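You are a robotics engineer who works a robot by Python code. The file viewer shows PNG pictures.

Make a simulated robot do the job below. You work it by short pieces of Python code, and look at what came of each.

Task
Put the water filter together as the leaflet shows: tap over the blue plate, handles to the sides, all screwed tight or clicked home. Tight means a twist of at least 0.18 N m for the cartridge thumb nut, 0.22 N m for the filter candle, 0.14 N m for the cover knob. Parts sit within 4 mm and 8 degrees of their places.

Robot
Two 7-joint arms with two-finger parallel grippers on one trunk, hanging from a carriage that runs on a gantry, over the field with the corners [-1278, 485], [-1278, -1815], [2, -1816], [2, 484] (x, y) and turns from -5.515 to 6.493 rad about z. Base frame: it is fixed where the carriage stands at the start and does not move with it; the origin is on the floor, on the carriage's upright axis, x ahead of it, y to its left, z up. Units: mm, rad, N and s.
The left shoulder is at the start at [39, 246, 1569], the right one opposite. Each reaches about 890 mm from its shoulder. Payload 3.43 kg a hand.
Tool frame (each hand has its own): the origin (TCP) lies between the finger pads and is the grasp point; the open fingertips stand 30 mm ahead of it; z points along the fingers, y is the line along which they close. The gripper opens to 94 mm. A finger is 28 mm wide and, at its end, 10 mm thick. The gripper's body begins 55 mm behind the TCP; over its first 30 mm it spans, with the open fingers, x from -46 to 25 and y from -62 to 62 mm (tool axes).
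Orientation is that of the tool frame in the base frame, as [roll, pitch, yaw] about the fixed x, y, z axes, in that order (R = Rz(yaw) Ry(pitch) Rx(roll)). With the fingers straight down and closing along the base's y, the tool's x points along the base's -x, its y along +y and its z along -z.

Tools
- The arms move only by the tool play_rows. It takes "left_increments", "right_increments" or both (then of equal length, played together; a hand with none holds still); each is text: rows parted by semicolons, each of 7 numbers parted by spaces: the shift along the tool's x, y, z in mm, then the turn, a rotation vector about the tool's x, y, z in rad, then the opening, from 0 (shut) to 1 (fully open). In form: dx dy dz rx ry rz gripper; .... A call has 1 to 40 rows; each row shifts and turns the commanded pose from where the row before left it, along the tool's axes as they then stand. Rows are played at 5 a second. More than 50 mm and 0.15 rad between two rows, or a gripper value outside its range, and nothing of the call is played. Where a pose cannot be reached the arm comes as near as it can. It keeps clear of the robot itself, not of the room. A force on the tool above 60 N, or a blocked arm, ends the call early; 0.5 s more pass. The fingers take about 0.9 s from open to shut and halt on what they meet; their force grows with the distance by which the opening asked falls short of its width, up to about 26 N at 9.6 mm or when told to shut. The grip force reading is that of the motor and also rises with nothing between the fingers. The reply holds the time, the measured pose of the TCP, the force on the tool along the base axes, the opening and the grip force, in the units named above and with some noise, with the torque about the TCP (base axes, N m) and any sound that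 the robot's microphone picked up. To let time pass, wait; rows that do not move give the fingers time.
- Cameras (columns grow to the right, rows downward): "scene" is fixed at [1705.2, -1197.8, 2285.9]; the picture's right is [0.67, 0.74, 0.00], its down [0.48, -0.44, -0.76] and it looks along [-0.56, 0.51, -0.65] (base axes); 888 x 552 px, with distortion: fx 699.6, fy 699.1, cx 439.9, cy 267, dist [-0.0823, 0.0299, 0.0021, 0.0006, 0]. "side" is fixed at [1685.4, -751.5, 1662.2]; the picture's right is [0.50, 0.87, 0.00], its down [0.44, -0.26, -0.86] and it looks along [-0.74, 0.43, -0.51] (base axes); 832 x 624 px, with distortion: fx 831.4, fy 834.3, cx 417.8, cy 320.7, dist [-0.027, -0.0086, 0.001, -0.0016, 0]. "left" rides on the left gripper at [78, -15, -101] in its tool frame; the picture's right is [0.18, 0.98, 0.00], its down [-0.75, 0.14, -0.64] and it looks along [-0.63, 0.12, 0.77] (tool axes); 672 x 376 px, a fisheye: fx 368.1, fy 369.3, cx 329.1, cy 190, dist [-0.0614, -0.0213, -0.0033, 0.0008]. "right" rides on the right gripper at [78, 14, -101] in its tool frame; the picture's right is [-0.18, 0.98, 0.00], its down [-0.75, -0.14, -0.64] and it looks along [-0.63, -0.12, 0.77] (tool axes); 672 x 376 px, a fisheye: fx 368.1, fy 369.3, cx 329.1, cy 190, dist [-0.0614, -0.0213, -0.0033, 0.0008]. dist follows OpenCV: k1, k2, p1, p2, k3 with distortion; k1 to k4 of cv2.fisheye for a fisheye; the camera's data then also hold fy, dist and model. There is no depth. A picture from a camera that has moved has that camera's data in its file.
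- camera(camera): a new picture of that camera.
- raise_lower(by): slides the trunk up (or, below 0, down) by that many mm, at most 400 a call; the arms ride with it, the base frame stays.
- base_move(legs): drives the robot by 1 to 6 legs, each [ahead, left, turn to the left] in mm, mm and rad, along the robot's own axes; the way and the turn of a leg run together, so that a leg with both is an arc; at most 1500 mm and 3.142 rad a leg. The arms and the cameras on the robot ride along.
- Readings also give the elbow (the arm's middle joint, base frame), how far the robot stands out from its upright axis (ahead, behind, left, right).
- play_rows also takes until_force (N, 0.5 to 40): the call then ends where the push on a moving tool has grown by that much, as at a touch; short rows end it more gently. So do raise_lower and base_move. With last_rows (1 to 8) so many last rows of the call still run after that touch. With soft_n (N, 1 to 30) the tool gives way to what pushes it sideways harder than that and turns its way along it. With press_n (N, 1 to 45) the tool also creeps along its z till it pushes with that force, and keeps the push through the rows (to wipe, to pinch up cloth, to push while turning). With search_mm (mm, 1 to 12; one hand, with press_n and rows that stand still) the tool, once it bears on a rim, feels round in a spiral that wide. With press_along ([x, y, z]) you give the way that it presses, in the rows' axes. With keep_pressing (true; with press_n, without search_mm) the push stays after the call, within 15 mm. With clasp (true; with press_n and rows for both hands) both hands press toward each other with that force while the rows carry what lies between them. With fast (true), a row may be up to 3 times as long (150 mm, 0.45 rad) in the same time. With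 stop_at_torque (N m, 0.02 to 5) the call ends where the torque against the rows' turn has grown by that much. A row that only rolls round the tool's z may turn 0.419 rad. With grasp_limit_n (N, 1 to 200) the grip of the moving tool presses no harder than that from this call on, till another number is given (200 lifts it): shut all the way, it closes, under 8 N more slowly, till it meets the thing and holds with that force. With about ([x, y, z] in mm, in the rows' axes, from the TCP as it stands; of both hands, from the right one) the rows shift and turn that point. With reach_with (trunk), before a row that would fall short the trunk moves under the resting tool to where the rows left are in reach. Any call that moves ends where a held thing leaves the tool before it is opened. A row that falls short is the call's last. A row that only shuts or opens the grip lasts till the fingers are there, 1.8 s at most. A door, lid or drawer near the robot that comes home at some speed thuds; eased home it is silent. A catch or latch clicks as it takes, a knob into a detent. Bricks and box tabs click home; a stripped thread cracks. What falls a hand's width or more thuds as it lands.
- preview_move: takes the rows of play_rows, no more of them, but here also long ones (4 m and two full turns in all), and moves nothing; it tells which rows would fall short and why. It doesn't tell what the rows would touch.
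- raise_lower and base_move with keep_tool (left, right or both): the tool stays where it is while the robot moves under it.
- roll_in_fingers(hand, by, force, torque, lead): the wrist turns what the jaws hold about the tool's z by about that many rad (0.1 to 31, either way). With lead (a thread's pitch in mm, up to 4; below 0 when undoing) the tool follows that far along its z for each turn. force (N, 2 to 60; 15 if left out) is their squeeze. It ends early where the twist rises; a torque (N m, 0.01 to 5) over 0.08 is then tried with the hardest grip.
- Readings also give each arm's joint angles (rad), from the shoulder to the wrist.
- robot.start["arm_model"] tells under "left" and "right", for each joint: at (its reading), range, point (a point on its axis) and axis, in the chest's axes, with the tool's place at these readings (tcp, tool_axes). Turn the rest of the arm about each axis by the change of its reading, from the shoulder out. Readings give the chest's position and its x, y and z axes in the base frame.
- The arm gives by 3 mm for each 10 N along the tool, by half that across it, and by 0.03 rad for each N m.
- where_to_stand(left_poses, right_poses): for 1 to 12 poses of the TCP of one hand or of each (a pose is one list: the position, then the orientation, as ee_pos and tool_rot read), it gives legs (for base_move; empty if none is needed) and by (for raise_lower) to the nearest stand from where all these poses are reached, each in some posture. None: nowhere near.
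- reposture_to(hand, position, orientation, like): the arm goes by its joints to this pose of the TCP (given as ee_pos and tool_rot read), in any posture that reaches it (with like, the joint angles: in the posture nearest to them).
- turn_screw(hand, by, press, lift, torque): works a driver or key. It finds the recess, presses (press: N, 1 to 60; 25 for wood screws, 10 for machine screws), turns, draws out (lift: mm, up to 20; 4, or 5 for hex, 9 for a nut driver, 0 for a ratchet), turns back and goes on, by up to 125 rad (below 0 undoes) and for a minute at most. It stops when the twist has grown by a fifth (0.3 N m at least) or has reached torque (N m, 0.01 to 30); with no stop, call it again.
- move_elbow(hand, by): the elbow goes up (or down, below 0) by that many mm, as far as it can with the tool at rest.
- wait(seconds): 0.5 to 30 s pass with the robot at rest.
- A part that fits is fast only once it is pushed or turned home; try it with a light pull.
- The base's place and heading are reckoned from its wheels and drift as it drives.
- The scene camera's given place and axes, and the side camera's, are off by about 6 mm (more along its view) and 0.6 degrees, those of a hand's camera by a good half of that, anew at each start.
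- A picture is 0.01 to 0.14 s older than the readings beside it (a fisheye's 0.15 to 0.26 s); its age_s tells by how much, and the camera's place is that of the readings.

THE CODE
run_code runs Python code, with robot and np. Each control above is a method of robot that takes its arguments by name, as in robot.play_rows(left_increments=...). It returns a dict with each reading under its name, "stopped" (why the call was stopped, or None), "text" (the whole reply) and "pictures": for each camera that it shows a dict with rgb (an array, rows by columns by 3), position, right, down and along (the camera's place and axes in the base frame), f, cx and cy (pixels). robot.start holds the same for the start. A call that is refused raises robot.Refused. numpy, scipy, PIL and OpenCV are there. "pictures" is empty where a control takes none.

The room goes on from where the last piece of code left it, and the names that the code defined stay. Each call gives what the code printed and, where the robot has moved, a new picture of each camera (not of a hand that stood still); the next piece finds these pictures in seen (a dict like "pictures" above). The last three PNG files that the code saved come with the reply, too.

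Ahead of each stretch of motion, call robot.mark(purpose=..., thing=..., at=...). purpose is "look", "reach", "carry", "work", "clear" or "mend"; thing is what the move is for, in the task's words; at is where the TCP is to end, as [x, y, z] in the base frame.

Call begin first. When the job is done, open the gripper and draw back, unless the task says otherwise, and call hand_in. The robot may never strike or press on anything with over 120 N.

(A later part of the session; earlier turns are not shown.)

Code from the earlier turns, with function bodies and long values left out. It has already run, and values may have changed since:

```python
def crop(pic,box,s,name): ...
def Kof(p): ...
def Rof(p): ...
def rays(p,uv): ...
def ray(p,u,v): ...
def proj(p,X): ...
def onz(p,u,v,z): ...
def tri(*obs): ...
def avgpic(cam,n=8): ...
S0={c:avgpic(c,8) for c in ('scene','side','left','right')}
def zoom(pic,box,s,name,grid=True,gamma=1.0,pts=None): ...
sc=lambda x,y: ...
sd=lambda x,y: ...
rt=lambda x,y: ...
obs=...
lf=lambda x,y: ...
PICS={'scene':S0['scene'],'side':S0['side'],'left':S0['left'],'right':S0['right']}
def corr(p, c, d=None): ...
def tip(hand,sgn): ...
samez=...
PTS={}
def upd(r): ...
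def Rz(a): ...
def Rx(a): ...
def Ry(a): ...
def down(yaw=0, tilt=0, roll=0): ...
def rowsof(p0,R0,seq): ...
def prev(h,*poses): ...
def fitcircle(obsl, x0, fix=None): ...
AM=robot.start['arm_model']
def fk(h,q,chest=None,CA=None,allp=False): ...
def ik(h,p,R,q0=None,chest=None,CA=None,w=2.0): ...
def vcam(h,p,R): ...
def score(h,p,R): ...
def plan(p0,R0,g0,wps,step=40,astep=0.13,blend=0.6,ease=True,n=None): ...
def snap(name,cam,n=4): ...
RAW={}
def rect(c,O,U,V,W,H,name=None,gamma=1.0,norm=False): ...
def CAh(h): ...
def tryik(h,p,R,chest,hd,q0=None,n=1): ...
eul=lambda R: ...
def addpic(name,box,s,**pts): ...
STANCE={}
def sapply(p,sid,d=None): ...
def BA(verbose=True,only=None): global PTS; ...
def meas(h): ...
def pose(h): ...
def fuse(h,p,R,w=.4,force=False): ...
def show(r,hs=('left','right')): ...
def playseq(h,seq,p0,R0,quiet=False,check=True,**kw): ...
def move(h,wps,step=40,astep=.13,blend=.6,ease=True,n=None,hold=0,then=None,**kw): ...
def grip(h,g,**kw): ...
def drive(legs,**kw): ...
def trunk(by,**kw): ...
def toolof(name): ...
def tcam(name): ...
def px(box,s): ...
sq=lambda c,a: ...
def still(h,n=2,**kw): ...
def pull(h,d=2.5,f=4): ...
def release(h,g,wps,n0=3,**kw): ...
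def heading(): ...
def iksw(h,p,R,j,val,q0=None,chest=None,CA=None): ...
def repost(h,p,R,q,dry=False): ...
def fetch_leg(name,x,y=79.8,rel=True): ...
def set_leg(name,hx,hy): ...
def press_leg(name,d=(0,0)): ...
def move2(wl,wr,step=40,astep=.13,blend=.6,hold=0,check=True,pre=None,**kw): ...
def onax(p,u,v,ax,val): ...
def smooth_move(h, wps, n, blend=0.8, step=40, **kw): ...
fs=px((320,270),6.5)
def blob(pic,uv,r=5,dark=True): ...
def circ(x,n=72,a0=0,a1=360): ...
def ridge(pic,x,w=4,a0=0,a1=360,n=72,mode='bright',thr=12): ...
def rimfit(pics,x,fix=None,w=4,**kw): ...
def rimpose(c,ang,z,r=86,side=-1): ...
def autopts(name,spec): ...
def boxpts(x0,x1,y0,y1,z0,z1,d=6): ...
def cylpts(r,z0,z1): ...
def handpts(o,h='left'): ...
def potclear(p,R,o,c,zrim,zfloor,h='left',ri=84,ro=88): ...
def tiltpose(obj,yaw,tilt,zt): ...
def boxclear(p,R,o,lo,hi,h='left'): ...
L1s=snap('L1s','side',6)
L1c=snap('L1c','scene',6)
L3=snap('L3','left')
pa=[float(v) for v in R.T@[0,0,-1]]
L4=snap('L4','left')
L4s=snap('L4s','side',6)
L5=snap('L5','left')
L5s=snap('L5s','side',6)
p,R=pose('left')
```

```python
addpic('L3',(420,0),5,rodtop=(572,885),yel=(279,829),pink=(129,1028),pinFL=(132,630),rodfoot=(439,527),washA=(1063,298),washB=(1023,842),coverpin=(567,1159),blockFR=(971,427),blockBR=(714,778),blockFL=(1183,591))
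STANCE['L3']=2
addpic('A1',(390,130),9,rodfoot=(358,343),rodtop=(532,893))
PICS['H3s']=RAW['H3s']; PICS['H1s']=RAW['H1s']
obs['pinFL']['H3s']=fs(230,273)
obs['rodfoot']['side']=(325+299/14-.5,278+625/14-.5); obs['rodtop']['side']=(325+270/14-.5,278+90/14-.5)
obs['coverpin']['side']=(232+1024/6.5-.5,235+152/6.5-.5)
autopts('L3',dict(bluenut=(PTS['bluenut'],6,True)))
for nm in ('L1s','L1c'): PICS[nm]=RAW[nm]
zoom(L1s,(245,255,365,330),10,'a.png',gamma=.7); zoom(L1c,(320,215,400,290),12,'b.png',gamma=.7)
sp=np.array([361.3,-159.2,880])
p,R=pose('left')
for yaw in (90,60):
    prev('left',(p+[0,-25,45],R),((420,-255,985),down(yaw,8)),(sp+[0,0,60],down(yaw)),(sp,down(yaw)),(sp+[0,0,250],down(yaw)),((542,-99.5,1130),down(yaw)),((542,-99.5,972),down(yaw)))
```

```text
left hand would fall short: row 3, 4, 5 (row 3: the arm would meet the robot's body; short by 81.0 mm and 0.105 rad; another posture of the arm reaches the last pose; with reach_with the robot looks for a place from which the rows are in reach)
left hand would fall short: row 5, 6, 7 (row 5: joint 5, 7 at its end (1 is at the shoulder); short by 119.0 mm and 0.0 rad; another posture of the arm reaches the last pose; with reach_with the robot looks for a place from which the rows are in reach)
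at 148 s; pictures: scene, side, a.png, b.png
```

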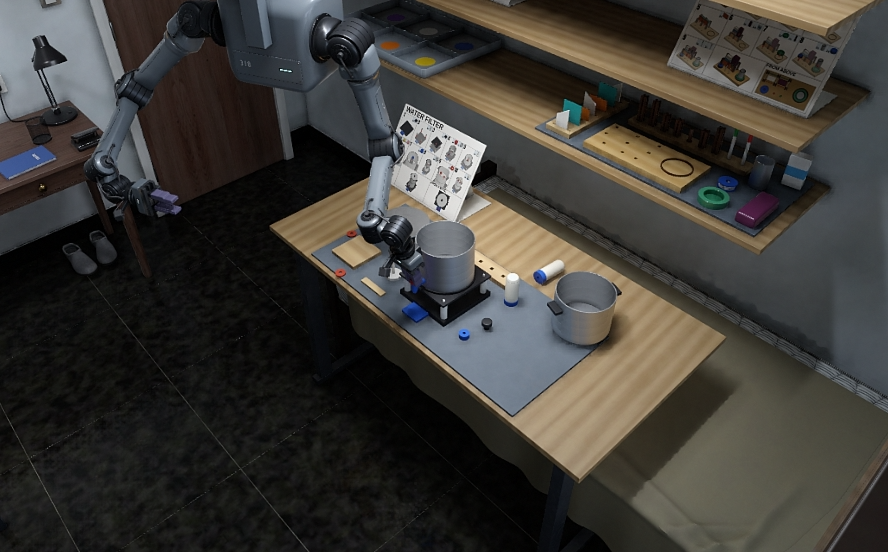

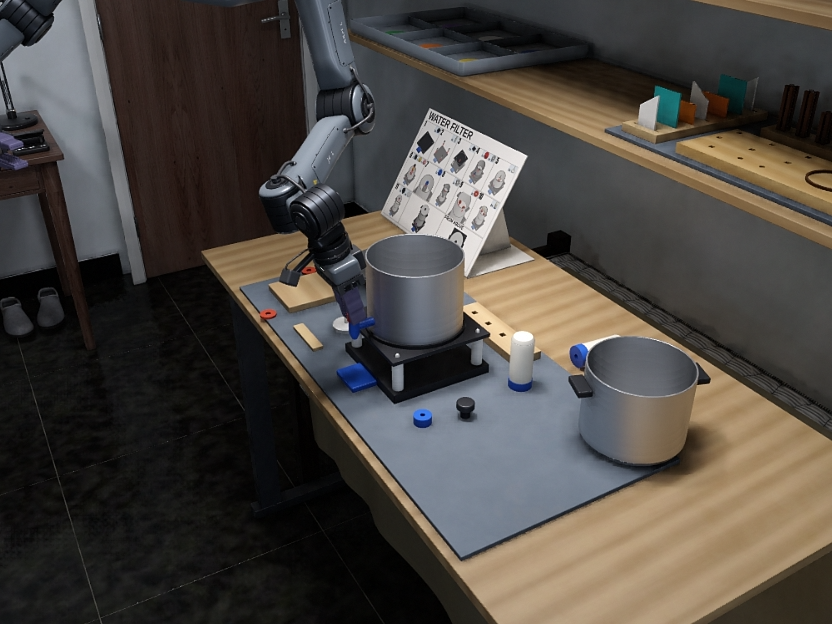

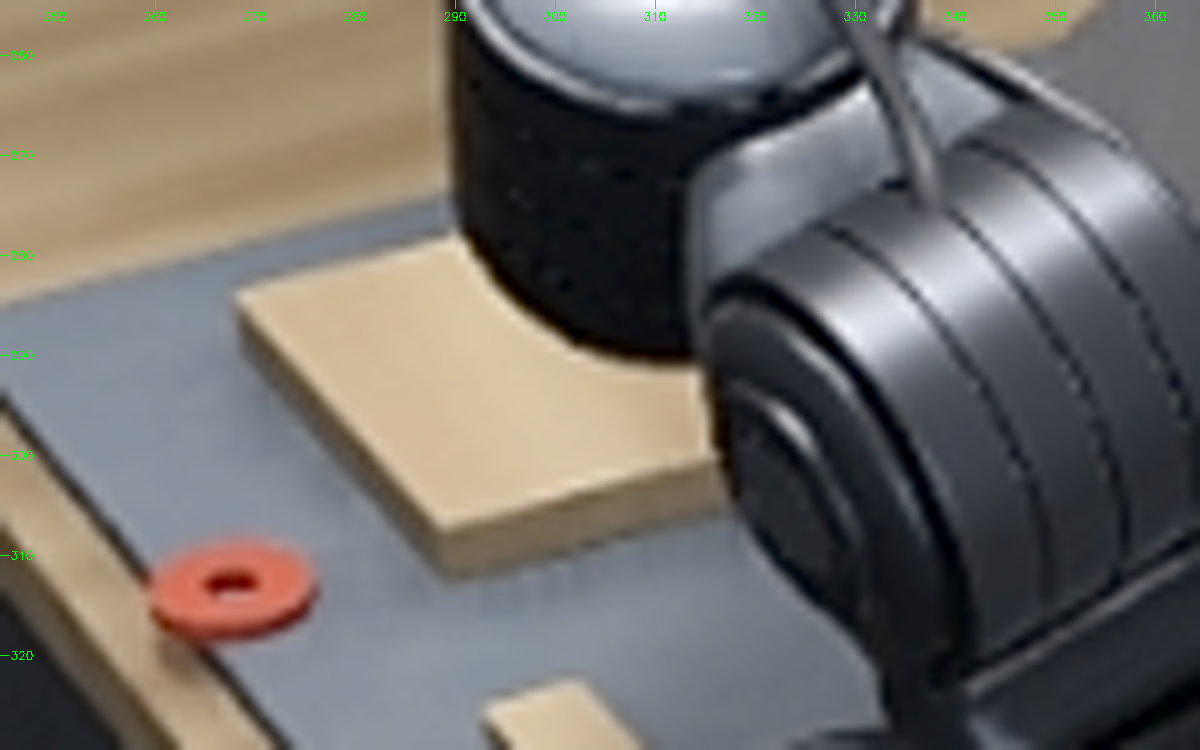

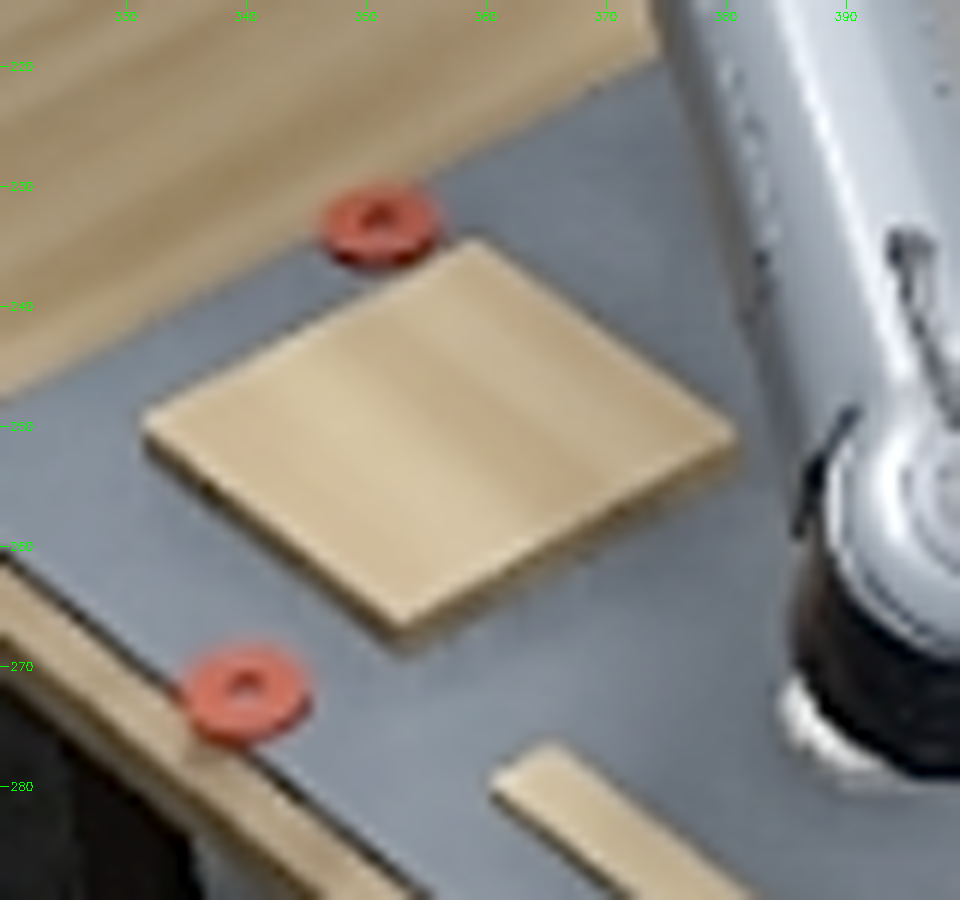

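```python
addpic('L1c',(320,215),12,washA=(246,690),washB=(379,220),blockFR=(400,628),blockBR=(737,434),blockFL=(142,427))
addpic('L1s',(245,255),10,washA=(233,584),blockFR=(447,528),blockFL=(234,294))
samez[-1].append('pinFL'); samez.append(['washA','washB']); samez.append(['blockFR','blockBR','blockFL'])
BA(only=['rodtop','rodfoot','yel','pink','blk','washA','washB','coverpin','blockFR','blockBR','blockFL','bluenut','knob','pinFL','pinFR','pinBR','hFL','hBR'])
def chain(h,W,chestz,hd,q0=None,xy=(0,-230)):
    q=np.array(AM[h]['at']) if q0 is None else np.array(q0); ch=np.array([*xy,chestz],float)
    for p,R in W:
        q,e=ik(h,np.array(p,float),R,q,ch,Rz(hd)); print('   ',np.array(p,float),np.round(q,2).tolist(),round(e,1),fk(h,q,ch,Rz(hd),True)[2][3])
for hd,cz in ((-20,1537),(-10,1537)):
    print(hd,cz); y=90
    chain('left',[(sp,down(y)),((400,-150,1125),down(y)),((542,-99,1125),down(y)),((542,-99,972),down(y)),((362,0,820),down(y)),((339,90,820),down(y)),((390,-20,1060),down(y))],cz,hd)
```

```text
stance 1 [-0.9 -1.1] 0.11
stance 2 [-0.6 -0.3] 0.08
scene [ 3.2  0.1 -0.7] [-0.47, 0.33, 0.56]
side [ 1.4  3.6 -5.8] [0.06, -0.14, 0.16]
left [-1.7  0.9 -5. ] [0.06, 0.16, 0.12]
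right [-1.2 -0.6  6.4] [-0.09, -0.28, 0.2]
scene rms 0.34  []
side rms 0.57  [('coverpin', np.float64(2.8))]
left rms 0.41 [ 0.3 -0.2  0.4] []
right rms 0.41 [0.3 0.  0. ] []
B1 rms 0.48 [-0.5 -1.2  0.2] [('leg3', np.float64(1.5))]
B0 rms 0.53 [ 0.5  0.4 -0.2] []
I1 rms 0.20 [-0.   0.1  0.3] []
I2 rms 0.13 [-0.1  0.3 -0.1] []
J1 rms 0.80 [-0.5  0.4 -0.2] []
J2 rms 0.36 [ 0.3 -0.1 -0.3] []
F1l rms 0.33 [ 0.3 -0.1  0.2] []
D1 rms 0.24 [-0.1  0.  -0.3] []
A1 rms 0.43 [-0.4 -0.1  0.1] []
L3 rms 0.32 [-0.3  0.3 -0.2] []
H3s rms 0.24  []
L1s rms 0.41  []
L1c rms 0.35  []
rodtop [ 362.4 -159.9  887.4]
rodfoot [ 362.4 -159.9  800.4]
yel [362.2 -79.6 812.7]
pink [362.4   0.1 812.7]
blk [339.4  89.2 812.7]
washA [ 235.7 -279.7  793.8]
washB [  96.3 -127.3  793.7]
coverpin [187.8  33.7 814.8]
blockFR [ 254.1 -239.4  805. ]
blockBR [ 252.5 -121.   805. ]
blockFL [ 134.4 -238.9  805. ]
bluenut [ 710.2 -183.5  804.8]
knob [ 731.  -110.5  817.1]
pinFL [ 457.  -182.4  878.6]
pinFR [ 624.1 -183.5  878.5]
pinBR [624.1 -18.  878.6]
hFL [ 459.6 -182.8  806.7]
hBR [625.7 -17.8 806.8]
-20 1537
    [ 361.3 -159.2  880. ] [-0.26, -0.07, -0.15, 1.53, 0.36, -1.27, 1.7] 0.0 [  58.6  -20.1 1202.8]
    [ 400. -150. 1125.] [-0.17, 0.11, -0.19, 2.17, 0.18, -1.99, 1.96] 0.0 [ 106.5   26.6 1199.4]
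    [ 542.  -99. 1125.] [0.15, 0.06, 0.09, 1.8, 0.13, -1.96, 1.7] 0.0 [ 206.1  -17.4 1207.4]
    [542. -99. 972.] [0.11, 0.01, 0.13, 1.43, 0.11, -1.54, 1.68] 0.0 [ 189.2  -28.6 1203.9]
    [362.   0. 820.] [-0.3, 0.03, 0.26, 1.38, -0.22, -1.08, 1.88] 0.0 [  59.7   29.7 1205.1]
    [339.  90. 820.] [-0.37, 0.09, 0.45, 1.36, -0.46, -1.01, 1.91] 0.0 [  47.8   62.  1213.4]
    [ 390.  -20. 1060.] [-0.37, -0.04, 0.22, 2.13, 0.2, -1.77, 1.5] 0.0 [  32.5   12.8 1209.7]
-10 1537
    [ 361.3 -159.2  880. ] [-0.15, -0.07, -0.3, 1.42, 0.39, -1.28, 1.67] 0.0 [  56.3  -23.2 1199. ]
    [ 400. -150. 1125.] [-0.03, 0.09, -0.36, 2.05, 0.18, -1.99, 1.95] 0.0 [ 103.7   21.  1197.8]
    [ 542.  -99. 1125.] [0.28, 0.02, -0.11, 1.65, 0.15, -1.93, 1.7] 0.0 [ 204.   -11.4 1219.8]
    [542. -99. 972.] [0.25, -0.02, -0.05, 1.26, 0.07, -1.51, 1.73] 0.0 [ 192.1  -21.9 1216.2]
    [362.   0. 820.] [-0.18, 0.06, 0.07, 1.29, -0.17, -1.1, 1.83] 0.0 [  55.5   34.1 1199. ]
    [339.  90. 820.] [-0.25, 0.13, 0.27, 1.3, -0.38, -1.06, 1.84] 0.0 [  39.5   64.7 1204.7]
    [ 390.  -20. 1060.] [-0.24, 0.0, 0.06, 2.03, 0.08, -1.79, 1.61] 0.0 [  33.    17.3 1200.6]
at 148 s; pictures: none, as the robot has not moved
```

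```python
sp=np.array([362.6,-159.9,880])
robot.mark(purpose='reach',thing='cartridge spindle',at=list(map(float,sp)))
p,R=pose('left')
r=release('left',0.45,[(p+[0,-28,42],R),((410,-245,975),down(75,8))],blend=.4)
r=drive([[0,0,np.radians(45)]],keep_tool='left')
M0s=snap('M0s','side',6); M0c=snap('M0c','scene',6); zoom(M0s,(320,220,520,410),6,'c.png',gamma=.7)
rimfit([M0s,M0c],[542,-99,1015,86],w=3); rimfit([corr(RAW['L1s'],'side'),corr(RAW['L1c'],'scene')],[542,-99,1015,86],w=3)
prev('left',(sp+[0,0,60],down(90)),(sp,down(90)),(sp+[0,0,100],down(90)),((400,-150,1065),down(90)),((542,-99.5,1065),down(90)),((542,-99.5,912),down(90)))
```

```text
t 150.3 stopped: None
  left [410.2, -245.8, 977.6] ytr [75.   8.1  0.1] F [-0.2, -0.9, -0.5] T [0.03, 0.04, 0.02] open 42.6 grip 0.0 q [-0.5, 0.04, 0.06, 1.96, 1.21, -1.55, 1.2]
t 157.2 stopped: None
  left [411.2, -238.9, 977.9] ytr [75.9  8.   0.5] F [0.8, 1.1, -0.2] T [-0.02, 0.03, 0.0] open 42.6 grip 0.1 q [0.11, 0.11, -0.72, 1.5, 0.92, -1.66, 1.44]
  right [314.7, -541.7, 1140.0] ytr [160.6  -0.  -89.7] F [-1.1, 0.2, -0.3] T [-0.01, -0.01, -0.01] open 27.8 grip 0.0 q [0.32, 0.83, -0.7, 1.38, -1.05, 0.94, -1.49]
[-3.3, -228.7, -0.339] [-1.0, -230.8, 1538.5]
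rim [ 540.   -99.2 1013.4   86.7] n [55, 40] med 0.24
rim [ 541.8  -97.8 1013.8   87. ] n [45, 38] med 0.2
every row is in reach
at 157 s; pictures: scene, right, left, side, c.png
```

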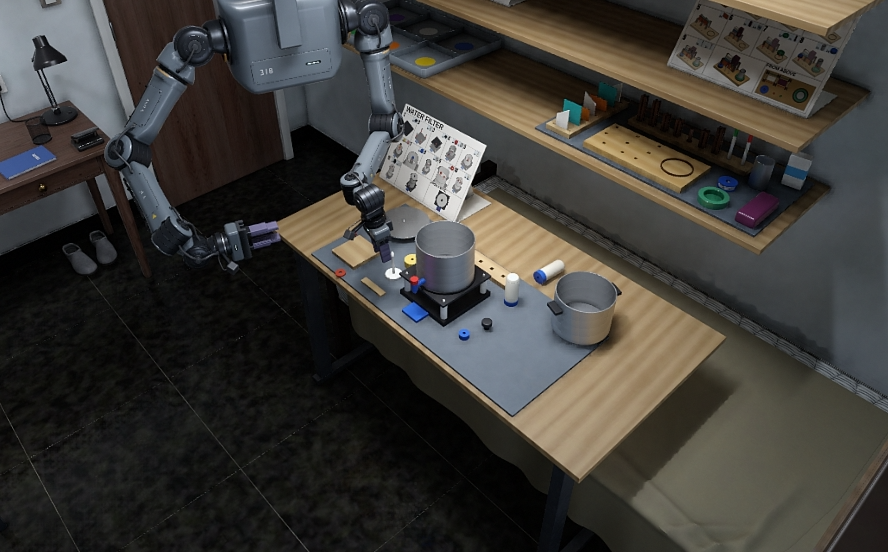

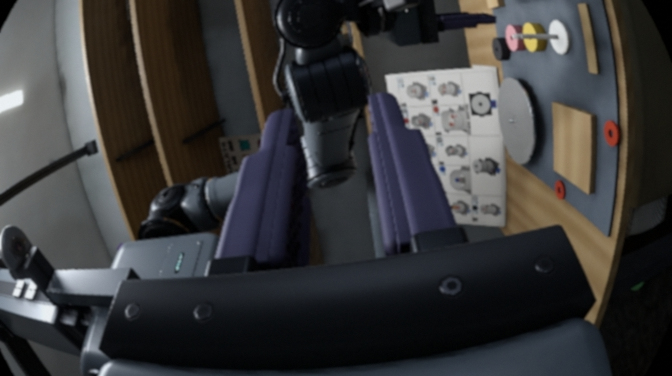

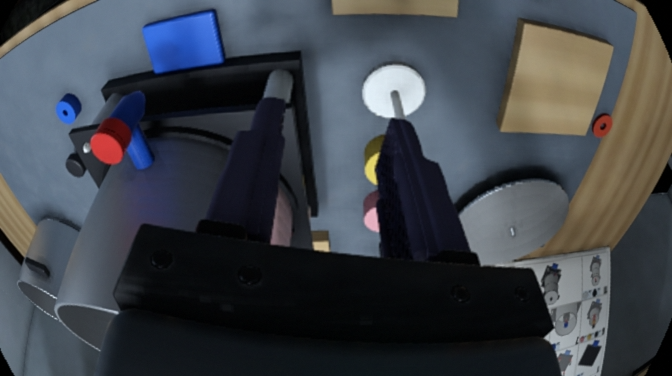

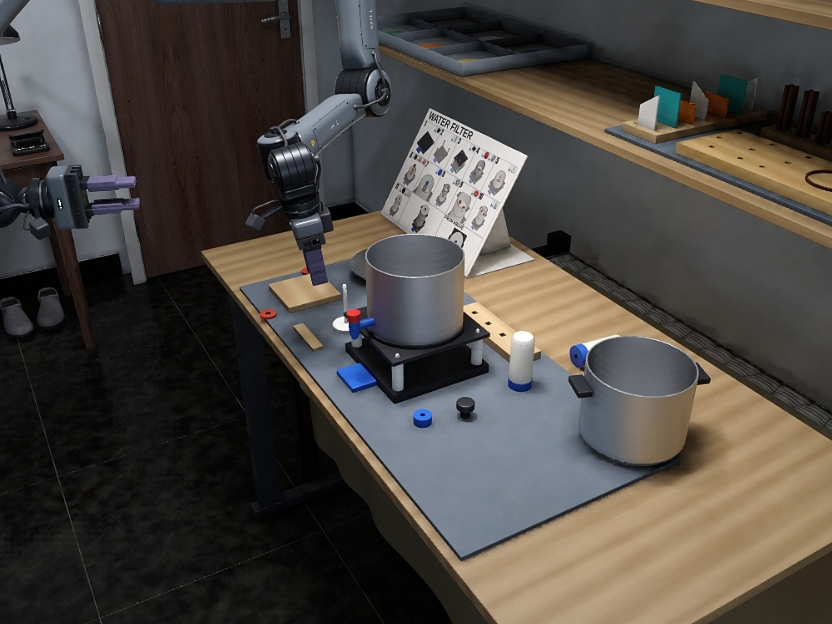

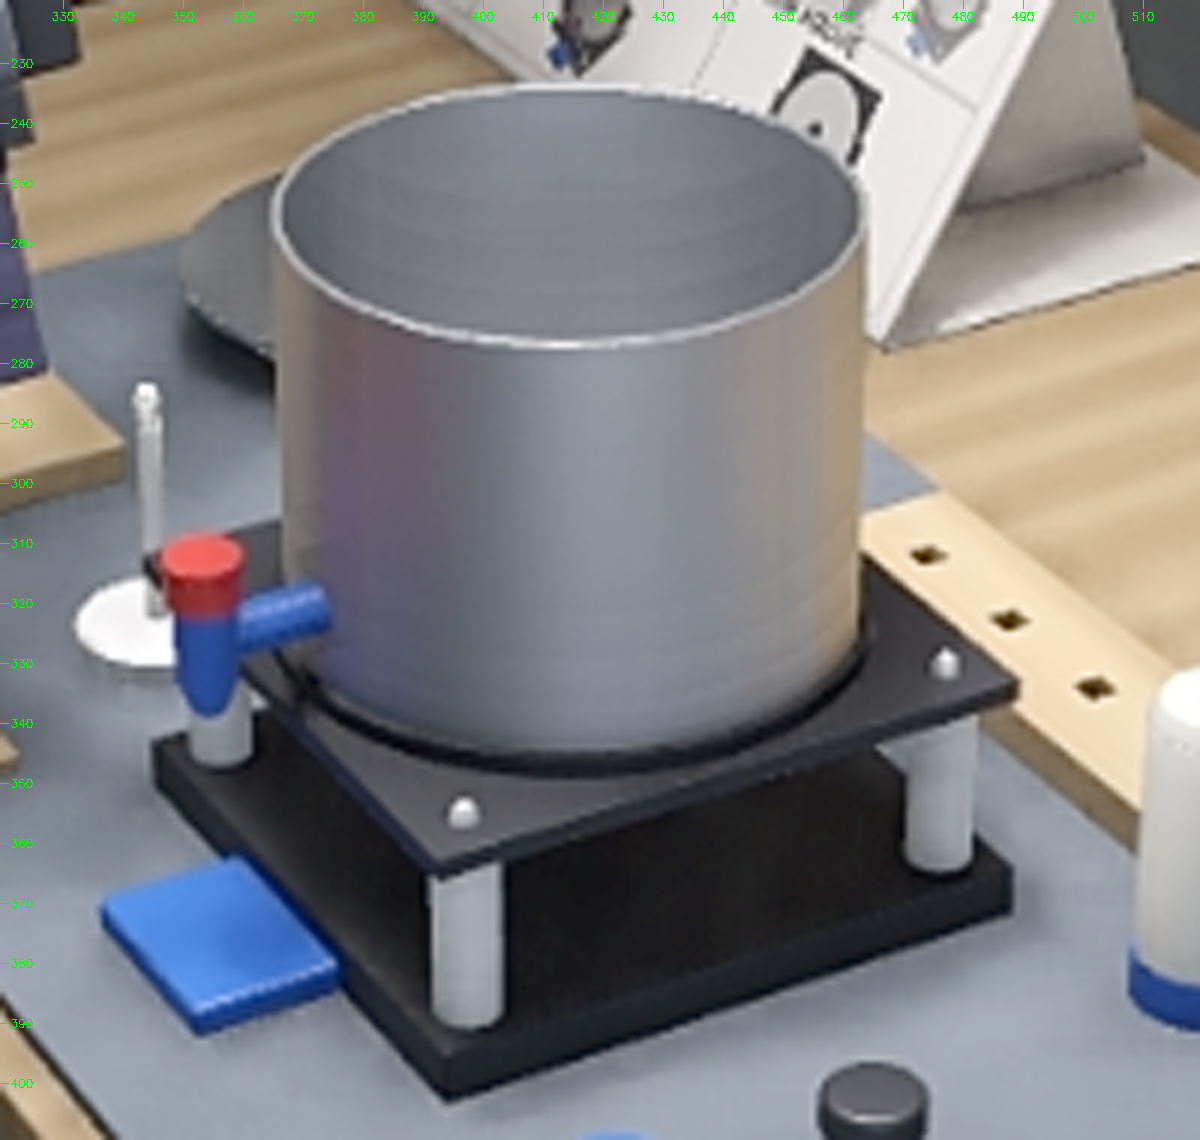

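```python
r=move('left',[(sp+[0,0,62],down(90),0.3),(sp+[0,0,45],down(90))])
M1=snap('M1','left')
zoom(M1,(260,0,410,200),5,'a.png',gamma=1,pts=proj(M1,np.vstack([circ([362.4,-159.9,797,27.5],24),[PTS['rodtop']]])))
x=rimfit([M1],[362.4,-159.9,797,27.5],fix={2:797},w=6,mode='edge',thr=15); print(toolof('M1')[0])
```

```text
t 158.5 stopped: None
  left [363.1, -159.7, 923.9] ytr [90.2 -0.   0.2] F [0.2, 0.1, -0.1] T [0.05, 0.02, 0.0] open 28.5 grip 0.0 q [-0.24, -0.12, -0.2, 1.63, 0.81, -1.35, 1.28]
rim [ 363.3 -158.4  797.    27.9] n [68] med 0.24
[ 363.1 -159.4  923.3]
at 159 s; pictures: scene, left, side, a.png
```

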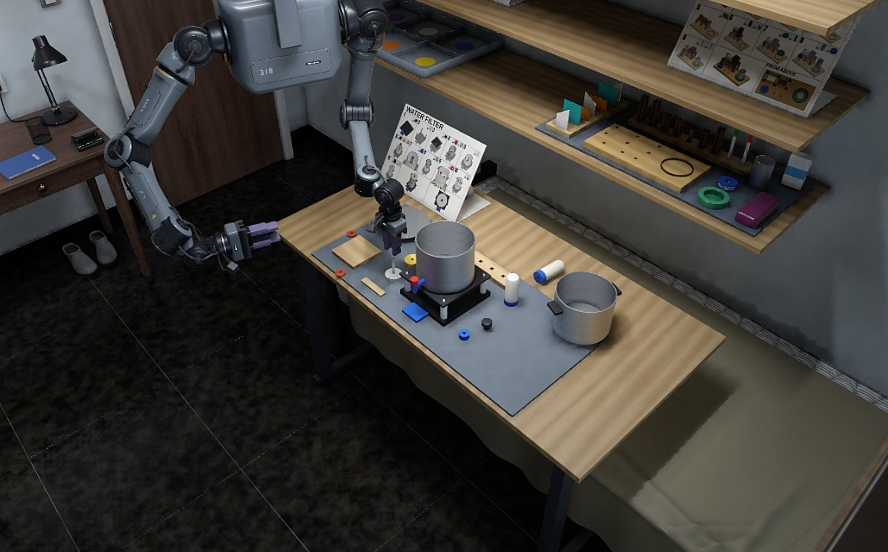

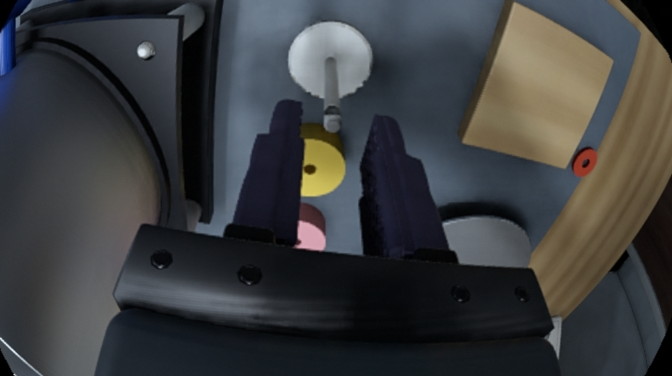

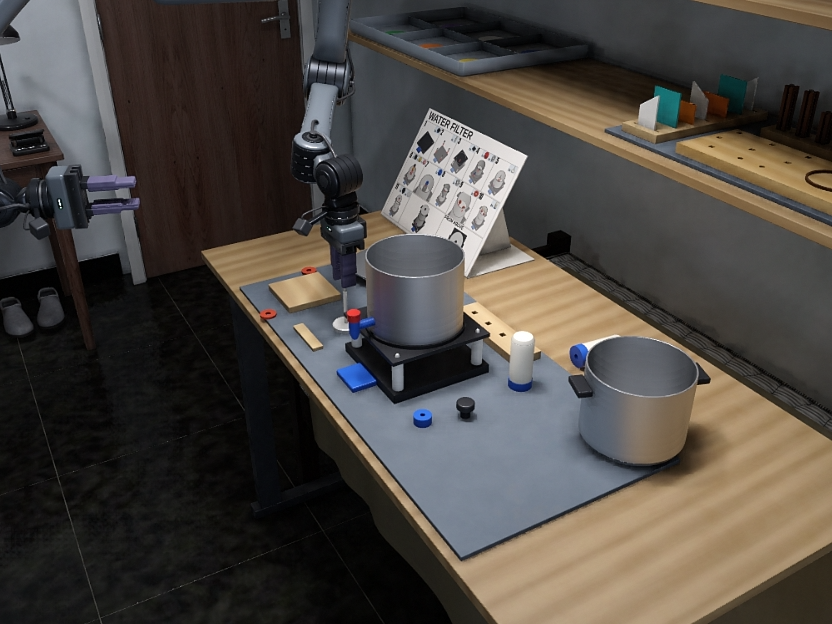

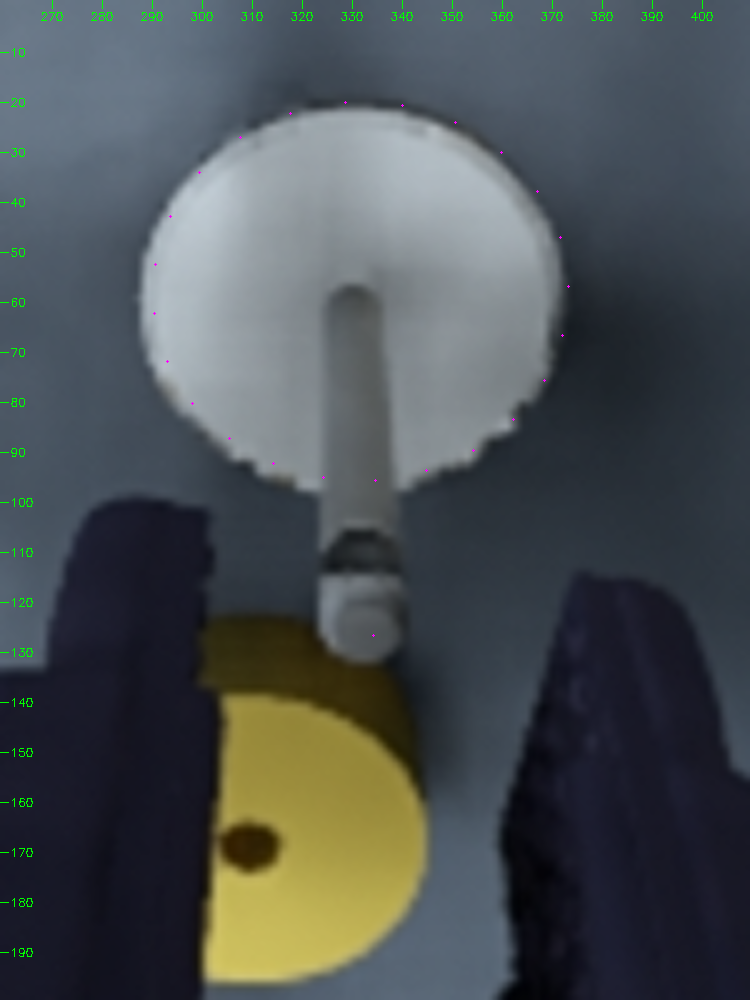

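```python
sp=np.array([364.2,-159.3,875])
r=move('left',[(sp+[0,0,25],down(90)),(sp,down(90),0.2)],step=22,then=0.0)
assert 5<r['left_opening']<10
M2=snap('M2','left')
robot.mark(purpose='carry',thing='cartridge spindle',at=[542,-99.5,968])
r=trunk(60)
r=move('left',[((380,-155,1128),down(90)),((542,-99.5,1128),down(90)),((542,-99.5,1045),down(90))],blend=.5)
M3=snap('M3','left')
zoom(M3,(150,0,520,250),3.5,'a.png',gamma=.8)
```

```text
t 160.4 stopped: None
  left [363.5, -159.9, 874.0] ytr [90.2 -0.3  0. ] F [-0.4, 0.2, 0.2] T [-0.02, -0.01, 0.04] open 7.0 grip 26.8 q [-0.22, -0.19, -0.06, 1.47, 0.57, -1.2, 1.39]
t 161.7 stopped: None
  left [363.2, -159.2, 933.9] ytr [90.2 -0.3  0. ] F [-0.3, -0.6, -0.6] T [-0.03, -0.02, 0.02] open 7.0 grip 25.7 q [-0.22, -0.18, -0.06, 1.47, 0.55, -1.2, 1.42]
  right [314.5, -540.8, 1199.4] ytr [160.6  -0.  -89.8] F [-0.2, 0.1, -0.4] T [-0.03, 0.0, -0.01] open 27.8 grip 0.1 q [0.32, 0.83, -0.71, 1.38, -1.05, 0.94, -1.49]
[-1.1, -230.0, 1598.3]
t 164.9 stopped: None
  left [542.1, -100.9, 1045.5] ytr [89.6  0.3  0.2] F [0.5, 0.0, 0.4] T [0.02, 0.01, -0.02] open 7.0 grip 25.8 q [0.18, 0.0, 0.01, 1.39, 0.72, -1.57, 1.17]
at 165 s; pictures: scene, right, left, side, a.png
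```

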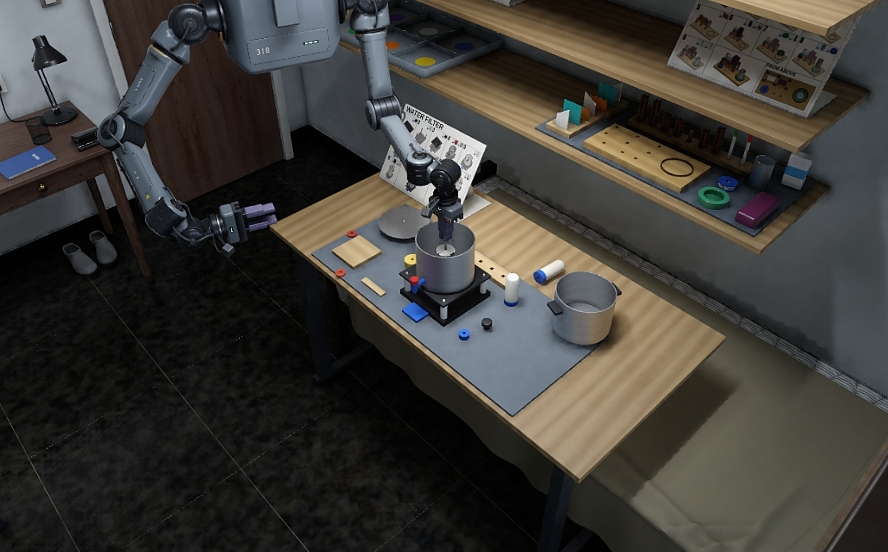

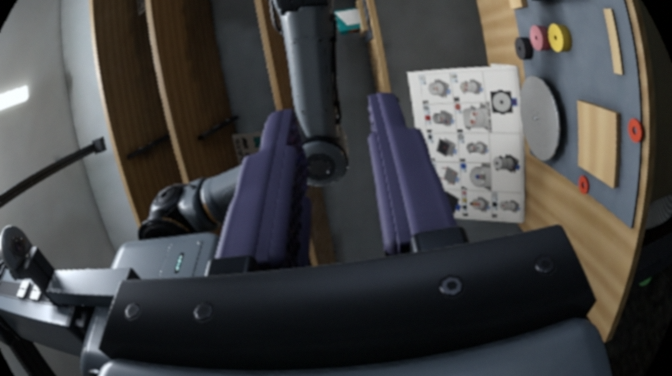

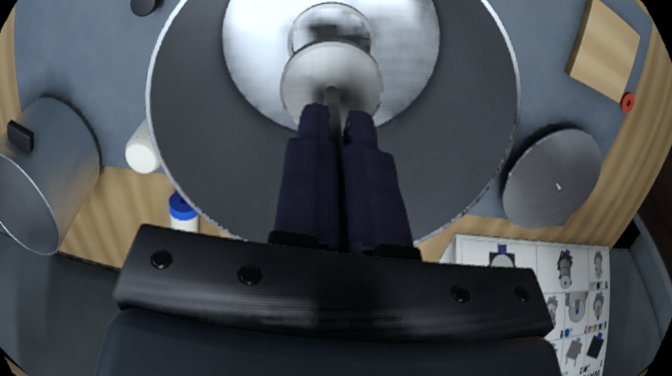

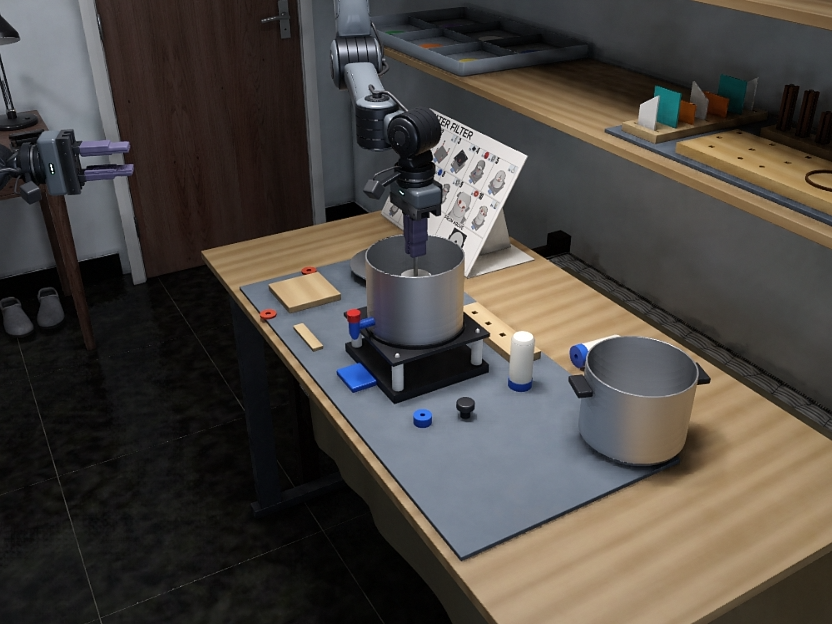

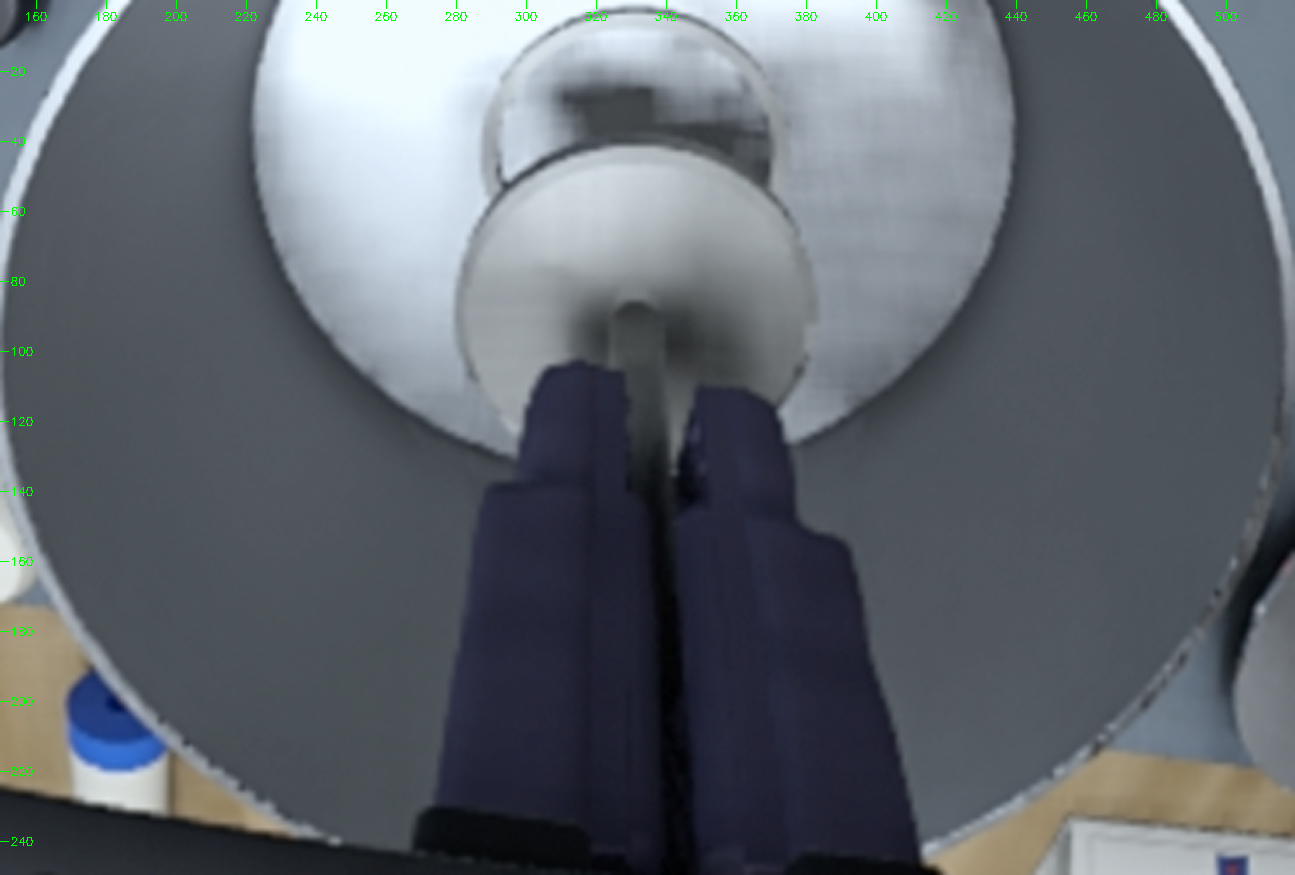

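```python
import inspect
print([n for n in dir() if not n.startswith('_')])
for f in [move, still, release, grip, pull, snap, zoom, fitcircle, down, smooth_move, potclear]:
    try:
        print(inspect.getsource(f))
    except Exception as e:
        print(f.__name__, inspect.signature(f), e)
print(pose('left'))
```

```text
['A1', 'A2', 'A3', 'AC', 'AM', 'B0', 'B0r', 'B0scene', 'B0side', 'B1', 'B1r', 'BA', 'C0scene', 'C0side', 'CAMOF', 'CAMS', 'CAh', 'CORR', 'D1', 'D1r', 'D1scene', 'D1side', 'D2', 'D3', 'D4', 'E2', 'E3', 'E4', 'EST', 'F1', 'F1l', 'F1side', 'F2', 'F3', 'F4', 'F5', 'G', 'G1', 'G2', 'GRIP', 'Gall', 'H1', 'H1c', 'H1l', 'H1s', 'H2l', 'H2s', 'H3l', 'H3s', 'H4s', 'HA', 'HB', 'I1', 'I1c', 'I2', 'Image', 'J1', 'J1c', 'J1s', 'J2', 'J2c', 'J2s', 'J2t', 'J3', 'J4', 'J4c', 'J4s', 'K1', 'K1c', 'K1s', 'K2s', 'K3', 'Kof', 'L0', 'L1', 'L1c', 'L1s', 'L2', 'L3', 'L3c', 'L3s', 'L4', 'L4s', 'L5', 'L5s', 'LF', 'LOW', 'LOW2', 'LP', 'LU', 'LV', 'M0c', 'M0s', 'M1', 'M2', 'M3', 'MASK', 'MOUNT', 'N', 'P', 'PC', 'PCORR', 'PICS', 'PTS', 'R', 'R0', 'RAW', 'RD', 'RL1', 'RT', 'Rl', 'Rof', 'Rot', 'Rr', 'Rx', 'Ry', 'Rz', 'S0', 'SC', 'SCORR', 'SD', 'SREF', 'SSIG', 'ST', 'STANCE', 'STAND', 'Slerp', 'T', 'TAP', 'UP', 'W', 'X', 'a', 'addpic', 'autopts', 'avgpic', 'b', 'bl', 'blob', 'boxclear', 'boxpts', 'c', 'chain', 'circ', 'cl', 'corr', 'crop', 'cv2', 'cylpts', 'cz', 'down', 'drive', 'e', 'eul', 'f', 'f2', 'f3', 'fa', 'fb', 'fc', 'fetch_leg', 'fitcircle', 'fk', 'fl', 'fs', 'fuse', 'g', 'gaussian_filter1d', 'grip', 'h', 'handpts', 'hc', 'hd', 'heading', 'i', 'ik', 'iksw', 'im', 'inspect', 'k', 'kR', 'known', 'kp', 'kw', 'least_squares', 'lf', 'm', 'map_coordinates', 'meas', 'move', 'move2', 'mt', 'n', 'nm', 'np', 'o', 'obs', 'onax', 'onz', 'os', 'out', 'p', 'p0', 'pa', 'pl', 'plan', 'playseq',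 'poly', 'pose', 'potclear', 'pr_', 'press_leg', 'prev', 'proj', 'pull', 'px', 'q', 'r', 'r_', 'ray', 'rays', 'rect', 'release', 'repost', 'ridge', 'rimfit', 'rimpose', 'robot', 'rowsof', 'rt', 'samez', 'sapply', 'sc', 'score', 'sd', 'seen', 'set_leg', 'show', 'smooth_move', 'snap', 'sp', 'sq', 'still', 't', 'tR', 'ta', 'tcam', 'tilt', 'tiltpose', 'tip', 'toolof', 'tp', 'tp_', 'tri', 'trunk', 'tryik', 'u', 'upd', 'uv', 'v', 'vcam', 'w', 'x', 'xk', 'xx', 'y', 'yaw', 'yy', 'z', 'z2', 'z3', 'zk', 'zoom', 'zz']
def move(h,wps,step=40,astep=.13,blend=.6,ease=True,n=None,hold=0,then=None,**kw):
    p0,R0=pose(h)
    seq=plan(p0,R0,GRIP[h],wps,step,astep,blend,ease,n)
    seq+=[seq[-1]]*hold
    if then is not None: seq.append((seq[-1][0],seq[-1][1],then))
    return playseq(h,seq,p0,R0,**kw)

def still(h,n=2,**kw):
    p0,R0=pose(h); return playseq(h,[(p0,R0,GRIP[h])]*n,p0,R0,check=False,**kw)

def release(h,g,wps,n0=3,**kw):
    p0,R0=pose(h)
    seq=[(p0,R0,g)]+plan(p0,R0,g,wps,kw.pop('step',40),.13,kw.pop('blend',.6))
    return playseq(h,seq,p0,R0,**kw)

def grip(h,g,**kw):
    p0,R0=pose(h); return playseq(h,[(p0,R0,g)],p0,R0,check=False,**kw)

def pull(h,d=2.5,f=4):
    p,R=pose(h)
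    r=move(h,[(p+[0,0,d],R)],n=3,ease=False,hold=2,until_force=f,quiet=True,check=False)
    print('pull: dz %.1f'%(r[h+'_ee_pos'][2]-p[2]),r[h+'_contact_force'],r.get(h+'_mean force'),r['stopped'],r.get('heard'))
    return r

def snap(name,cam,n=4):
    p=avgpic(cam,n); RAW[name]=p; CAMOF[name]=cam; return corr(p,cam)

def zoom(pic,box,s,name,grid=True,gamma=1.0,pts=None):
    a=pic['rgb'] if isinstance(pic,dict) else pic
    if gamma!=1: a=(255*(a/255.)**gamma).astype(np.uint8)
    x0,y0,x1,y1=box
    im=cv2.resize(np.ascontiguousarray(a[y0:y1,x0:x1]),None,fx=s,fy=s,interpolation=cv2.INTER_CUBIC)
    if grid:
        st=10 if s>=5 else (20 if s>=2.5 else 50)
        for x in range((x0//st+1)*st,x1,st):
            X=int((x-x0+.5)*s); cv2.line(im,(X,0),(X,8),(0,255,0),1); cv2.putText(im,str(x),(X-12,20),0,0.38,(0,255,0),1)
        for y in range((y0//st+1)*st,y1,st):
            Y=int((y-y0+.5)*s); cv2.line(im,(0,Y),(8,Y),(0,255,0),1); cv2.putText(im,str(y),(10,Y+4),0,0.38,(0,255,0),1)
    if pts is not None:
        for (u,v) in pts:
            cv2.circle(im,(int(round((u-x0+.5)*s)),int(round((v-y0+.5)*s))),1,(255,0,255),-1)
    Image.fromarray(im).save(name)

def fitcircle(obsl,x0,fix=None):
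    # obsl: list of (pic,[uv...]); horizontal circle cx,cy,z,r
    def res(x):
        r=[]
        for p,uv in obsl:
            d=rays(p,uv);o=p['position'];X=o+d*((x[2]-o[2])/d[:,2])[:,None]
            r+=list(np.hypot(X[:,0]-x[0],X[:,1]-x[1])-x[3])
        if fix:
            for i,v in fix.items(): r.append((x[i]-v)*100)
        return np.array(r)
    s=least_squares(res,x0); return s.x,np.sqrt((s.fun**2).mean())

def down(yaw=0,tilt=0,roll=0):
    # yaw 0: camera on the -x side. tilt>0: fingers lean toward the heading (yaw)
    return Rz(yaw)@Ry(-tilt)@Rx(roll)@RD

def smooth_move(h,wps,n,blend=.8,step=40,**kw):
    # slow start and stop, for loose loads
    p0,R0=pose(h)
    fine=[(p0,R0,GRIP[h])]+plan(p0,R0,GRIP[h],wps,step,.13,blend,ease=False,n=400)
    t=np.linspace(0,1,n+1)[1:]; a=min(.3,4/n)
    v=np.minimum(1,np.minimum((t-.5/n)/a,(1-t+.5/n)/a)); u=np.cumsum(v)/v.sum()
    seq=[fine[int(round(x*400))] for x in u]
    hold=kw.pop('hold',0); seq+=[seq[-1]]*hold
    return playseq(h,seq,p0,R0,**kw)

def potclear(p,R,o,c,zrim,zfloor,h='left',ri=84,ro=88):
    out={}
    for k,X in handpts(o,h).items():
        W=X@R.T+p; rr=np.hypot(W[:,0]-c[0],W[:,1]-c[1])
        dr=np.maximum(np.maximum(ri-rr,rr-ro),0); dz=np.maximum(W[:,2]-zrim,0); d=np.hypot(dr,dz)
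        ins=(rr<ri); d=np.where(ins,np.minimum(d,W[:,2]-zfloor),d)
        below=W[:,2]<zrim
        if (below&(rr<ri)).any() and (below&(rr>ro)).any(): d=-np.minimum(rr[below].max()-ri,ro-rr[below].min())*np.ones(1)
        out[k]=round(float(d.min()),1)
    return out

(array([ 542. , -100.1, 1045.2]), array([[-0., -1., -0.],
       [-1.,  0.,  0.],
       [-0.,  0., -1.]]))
at 165 s; pictures: none, as the robot has not moved
```

```python
M4=snap('M4','left',6)
zoom(M4,(200,0,460,200),4,'a.png',gamma=.8)
print(M4['position'],M4['along'])
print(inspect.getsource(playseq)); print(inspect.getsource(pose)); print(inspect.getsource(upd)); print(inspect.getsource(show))
for z in [1000,980,967,962]:
    print(z,potclear(np.array([541.5,-100,z]),down(np.pi/2),7,(541,-100),1016,880))
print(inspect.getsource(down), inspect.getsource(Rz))
```

```text
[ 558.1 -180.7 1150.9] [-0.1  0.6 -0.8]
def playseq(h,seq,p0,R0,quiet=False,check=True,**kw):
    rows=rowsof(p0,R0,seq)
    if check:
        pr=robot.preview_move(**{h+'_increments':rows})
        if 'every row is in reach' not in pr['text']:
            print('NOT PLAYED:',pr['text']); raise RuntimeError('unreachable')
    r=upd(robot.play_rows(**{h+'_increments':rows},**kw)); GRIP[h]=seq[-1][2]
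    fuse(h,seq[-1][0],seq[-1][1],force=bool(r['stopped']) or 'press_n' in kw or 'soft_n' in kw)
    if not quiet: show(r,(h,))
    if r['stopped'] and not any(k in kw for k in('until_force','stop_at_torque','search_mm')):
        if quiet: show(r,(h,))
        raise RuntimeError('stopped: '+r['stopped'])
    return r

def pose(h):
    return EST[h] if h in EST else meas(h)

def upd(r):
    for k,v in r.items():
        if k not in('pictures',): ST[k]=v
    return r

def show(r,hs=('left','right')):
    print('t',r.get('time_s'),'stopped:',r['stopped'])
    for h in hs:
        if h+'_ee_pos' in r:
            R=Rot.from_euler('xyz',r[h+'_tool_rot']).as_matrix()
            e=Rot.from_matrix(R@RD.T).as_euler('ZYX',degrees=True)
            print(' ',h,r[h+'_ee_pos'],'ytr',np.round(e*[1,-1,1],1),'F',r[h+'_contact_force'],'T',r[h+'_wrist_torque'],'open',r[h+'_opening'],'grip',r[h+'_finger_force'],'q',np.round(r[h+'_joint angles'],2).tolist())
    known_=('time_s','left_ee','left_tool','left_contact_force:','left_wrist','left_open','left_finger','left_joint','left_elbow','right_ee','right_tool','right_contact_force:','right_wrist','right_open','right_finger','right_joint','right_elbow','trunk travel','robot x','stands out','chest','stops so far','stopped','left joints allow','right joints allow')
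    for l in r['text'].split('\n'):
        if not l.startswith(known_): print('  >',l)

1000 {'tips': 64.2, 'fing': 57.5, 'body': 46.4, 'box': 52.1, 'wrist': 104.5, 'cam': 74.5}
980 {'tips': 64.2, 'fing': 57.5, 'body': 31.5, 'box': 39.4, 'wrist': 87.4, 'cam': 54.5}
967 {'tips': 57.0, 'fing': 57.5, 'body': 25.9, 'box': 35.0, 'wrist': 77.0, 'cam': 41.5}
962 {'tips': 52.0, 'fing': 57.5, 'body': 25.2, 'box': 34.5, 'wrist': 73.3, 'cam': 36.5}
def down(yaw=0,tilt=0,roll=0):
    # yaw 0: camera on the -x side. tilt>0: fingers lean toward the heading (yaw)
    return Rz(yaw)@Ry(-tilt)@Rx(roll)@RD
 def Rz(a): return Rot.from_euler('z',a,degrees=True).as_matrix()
at 165 s; pictures: a.png
```

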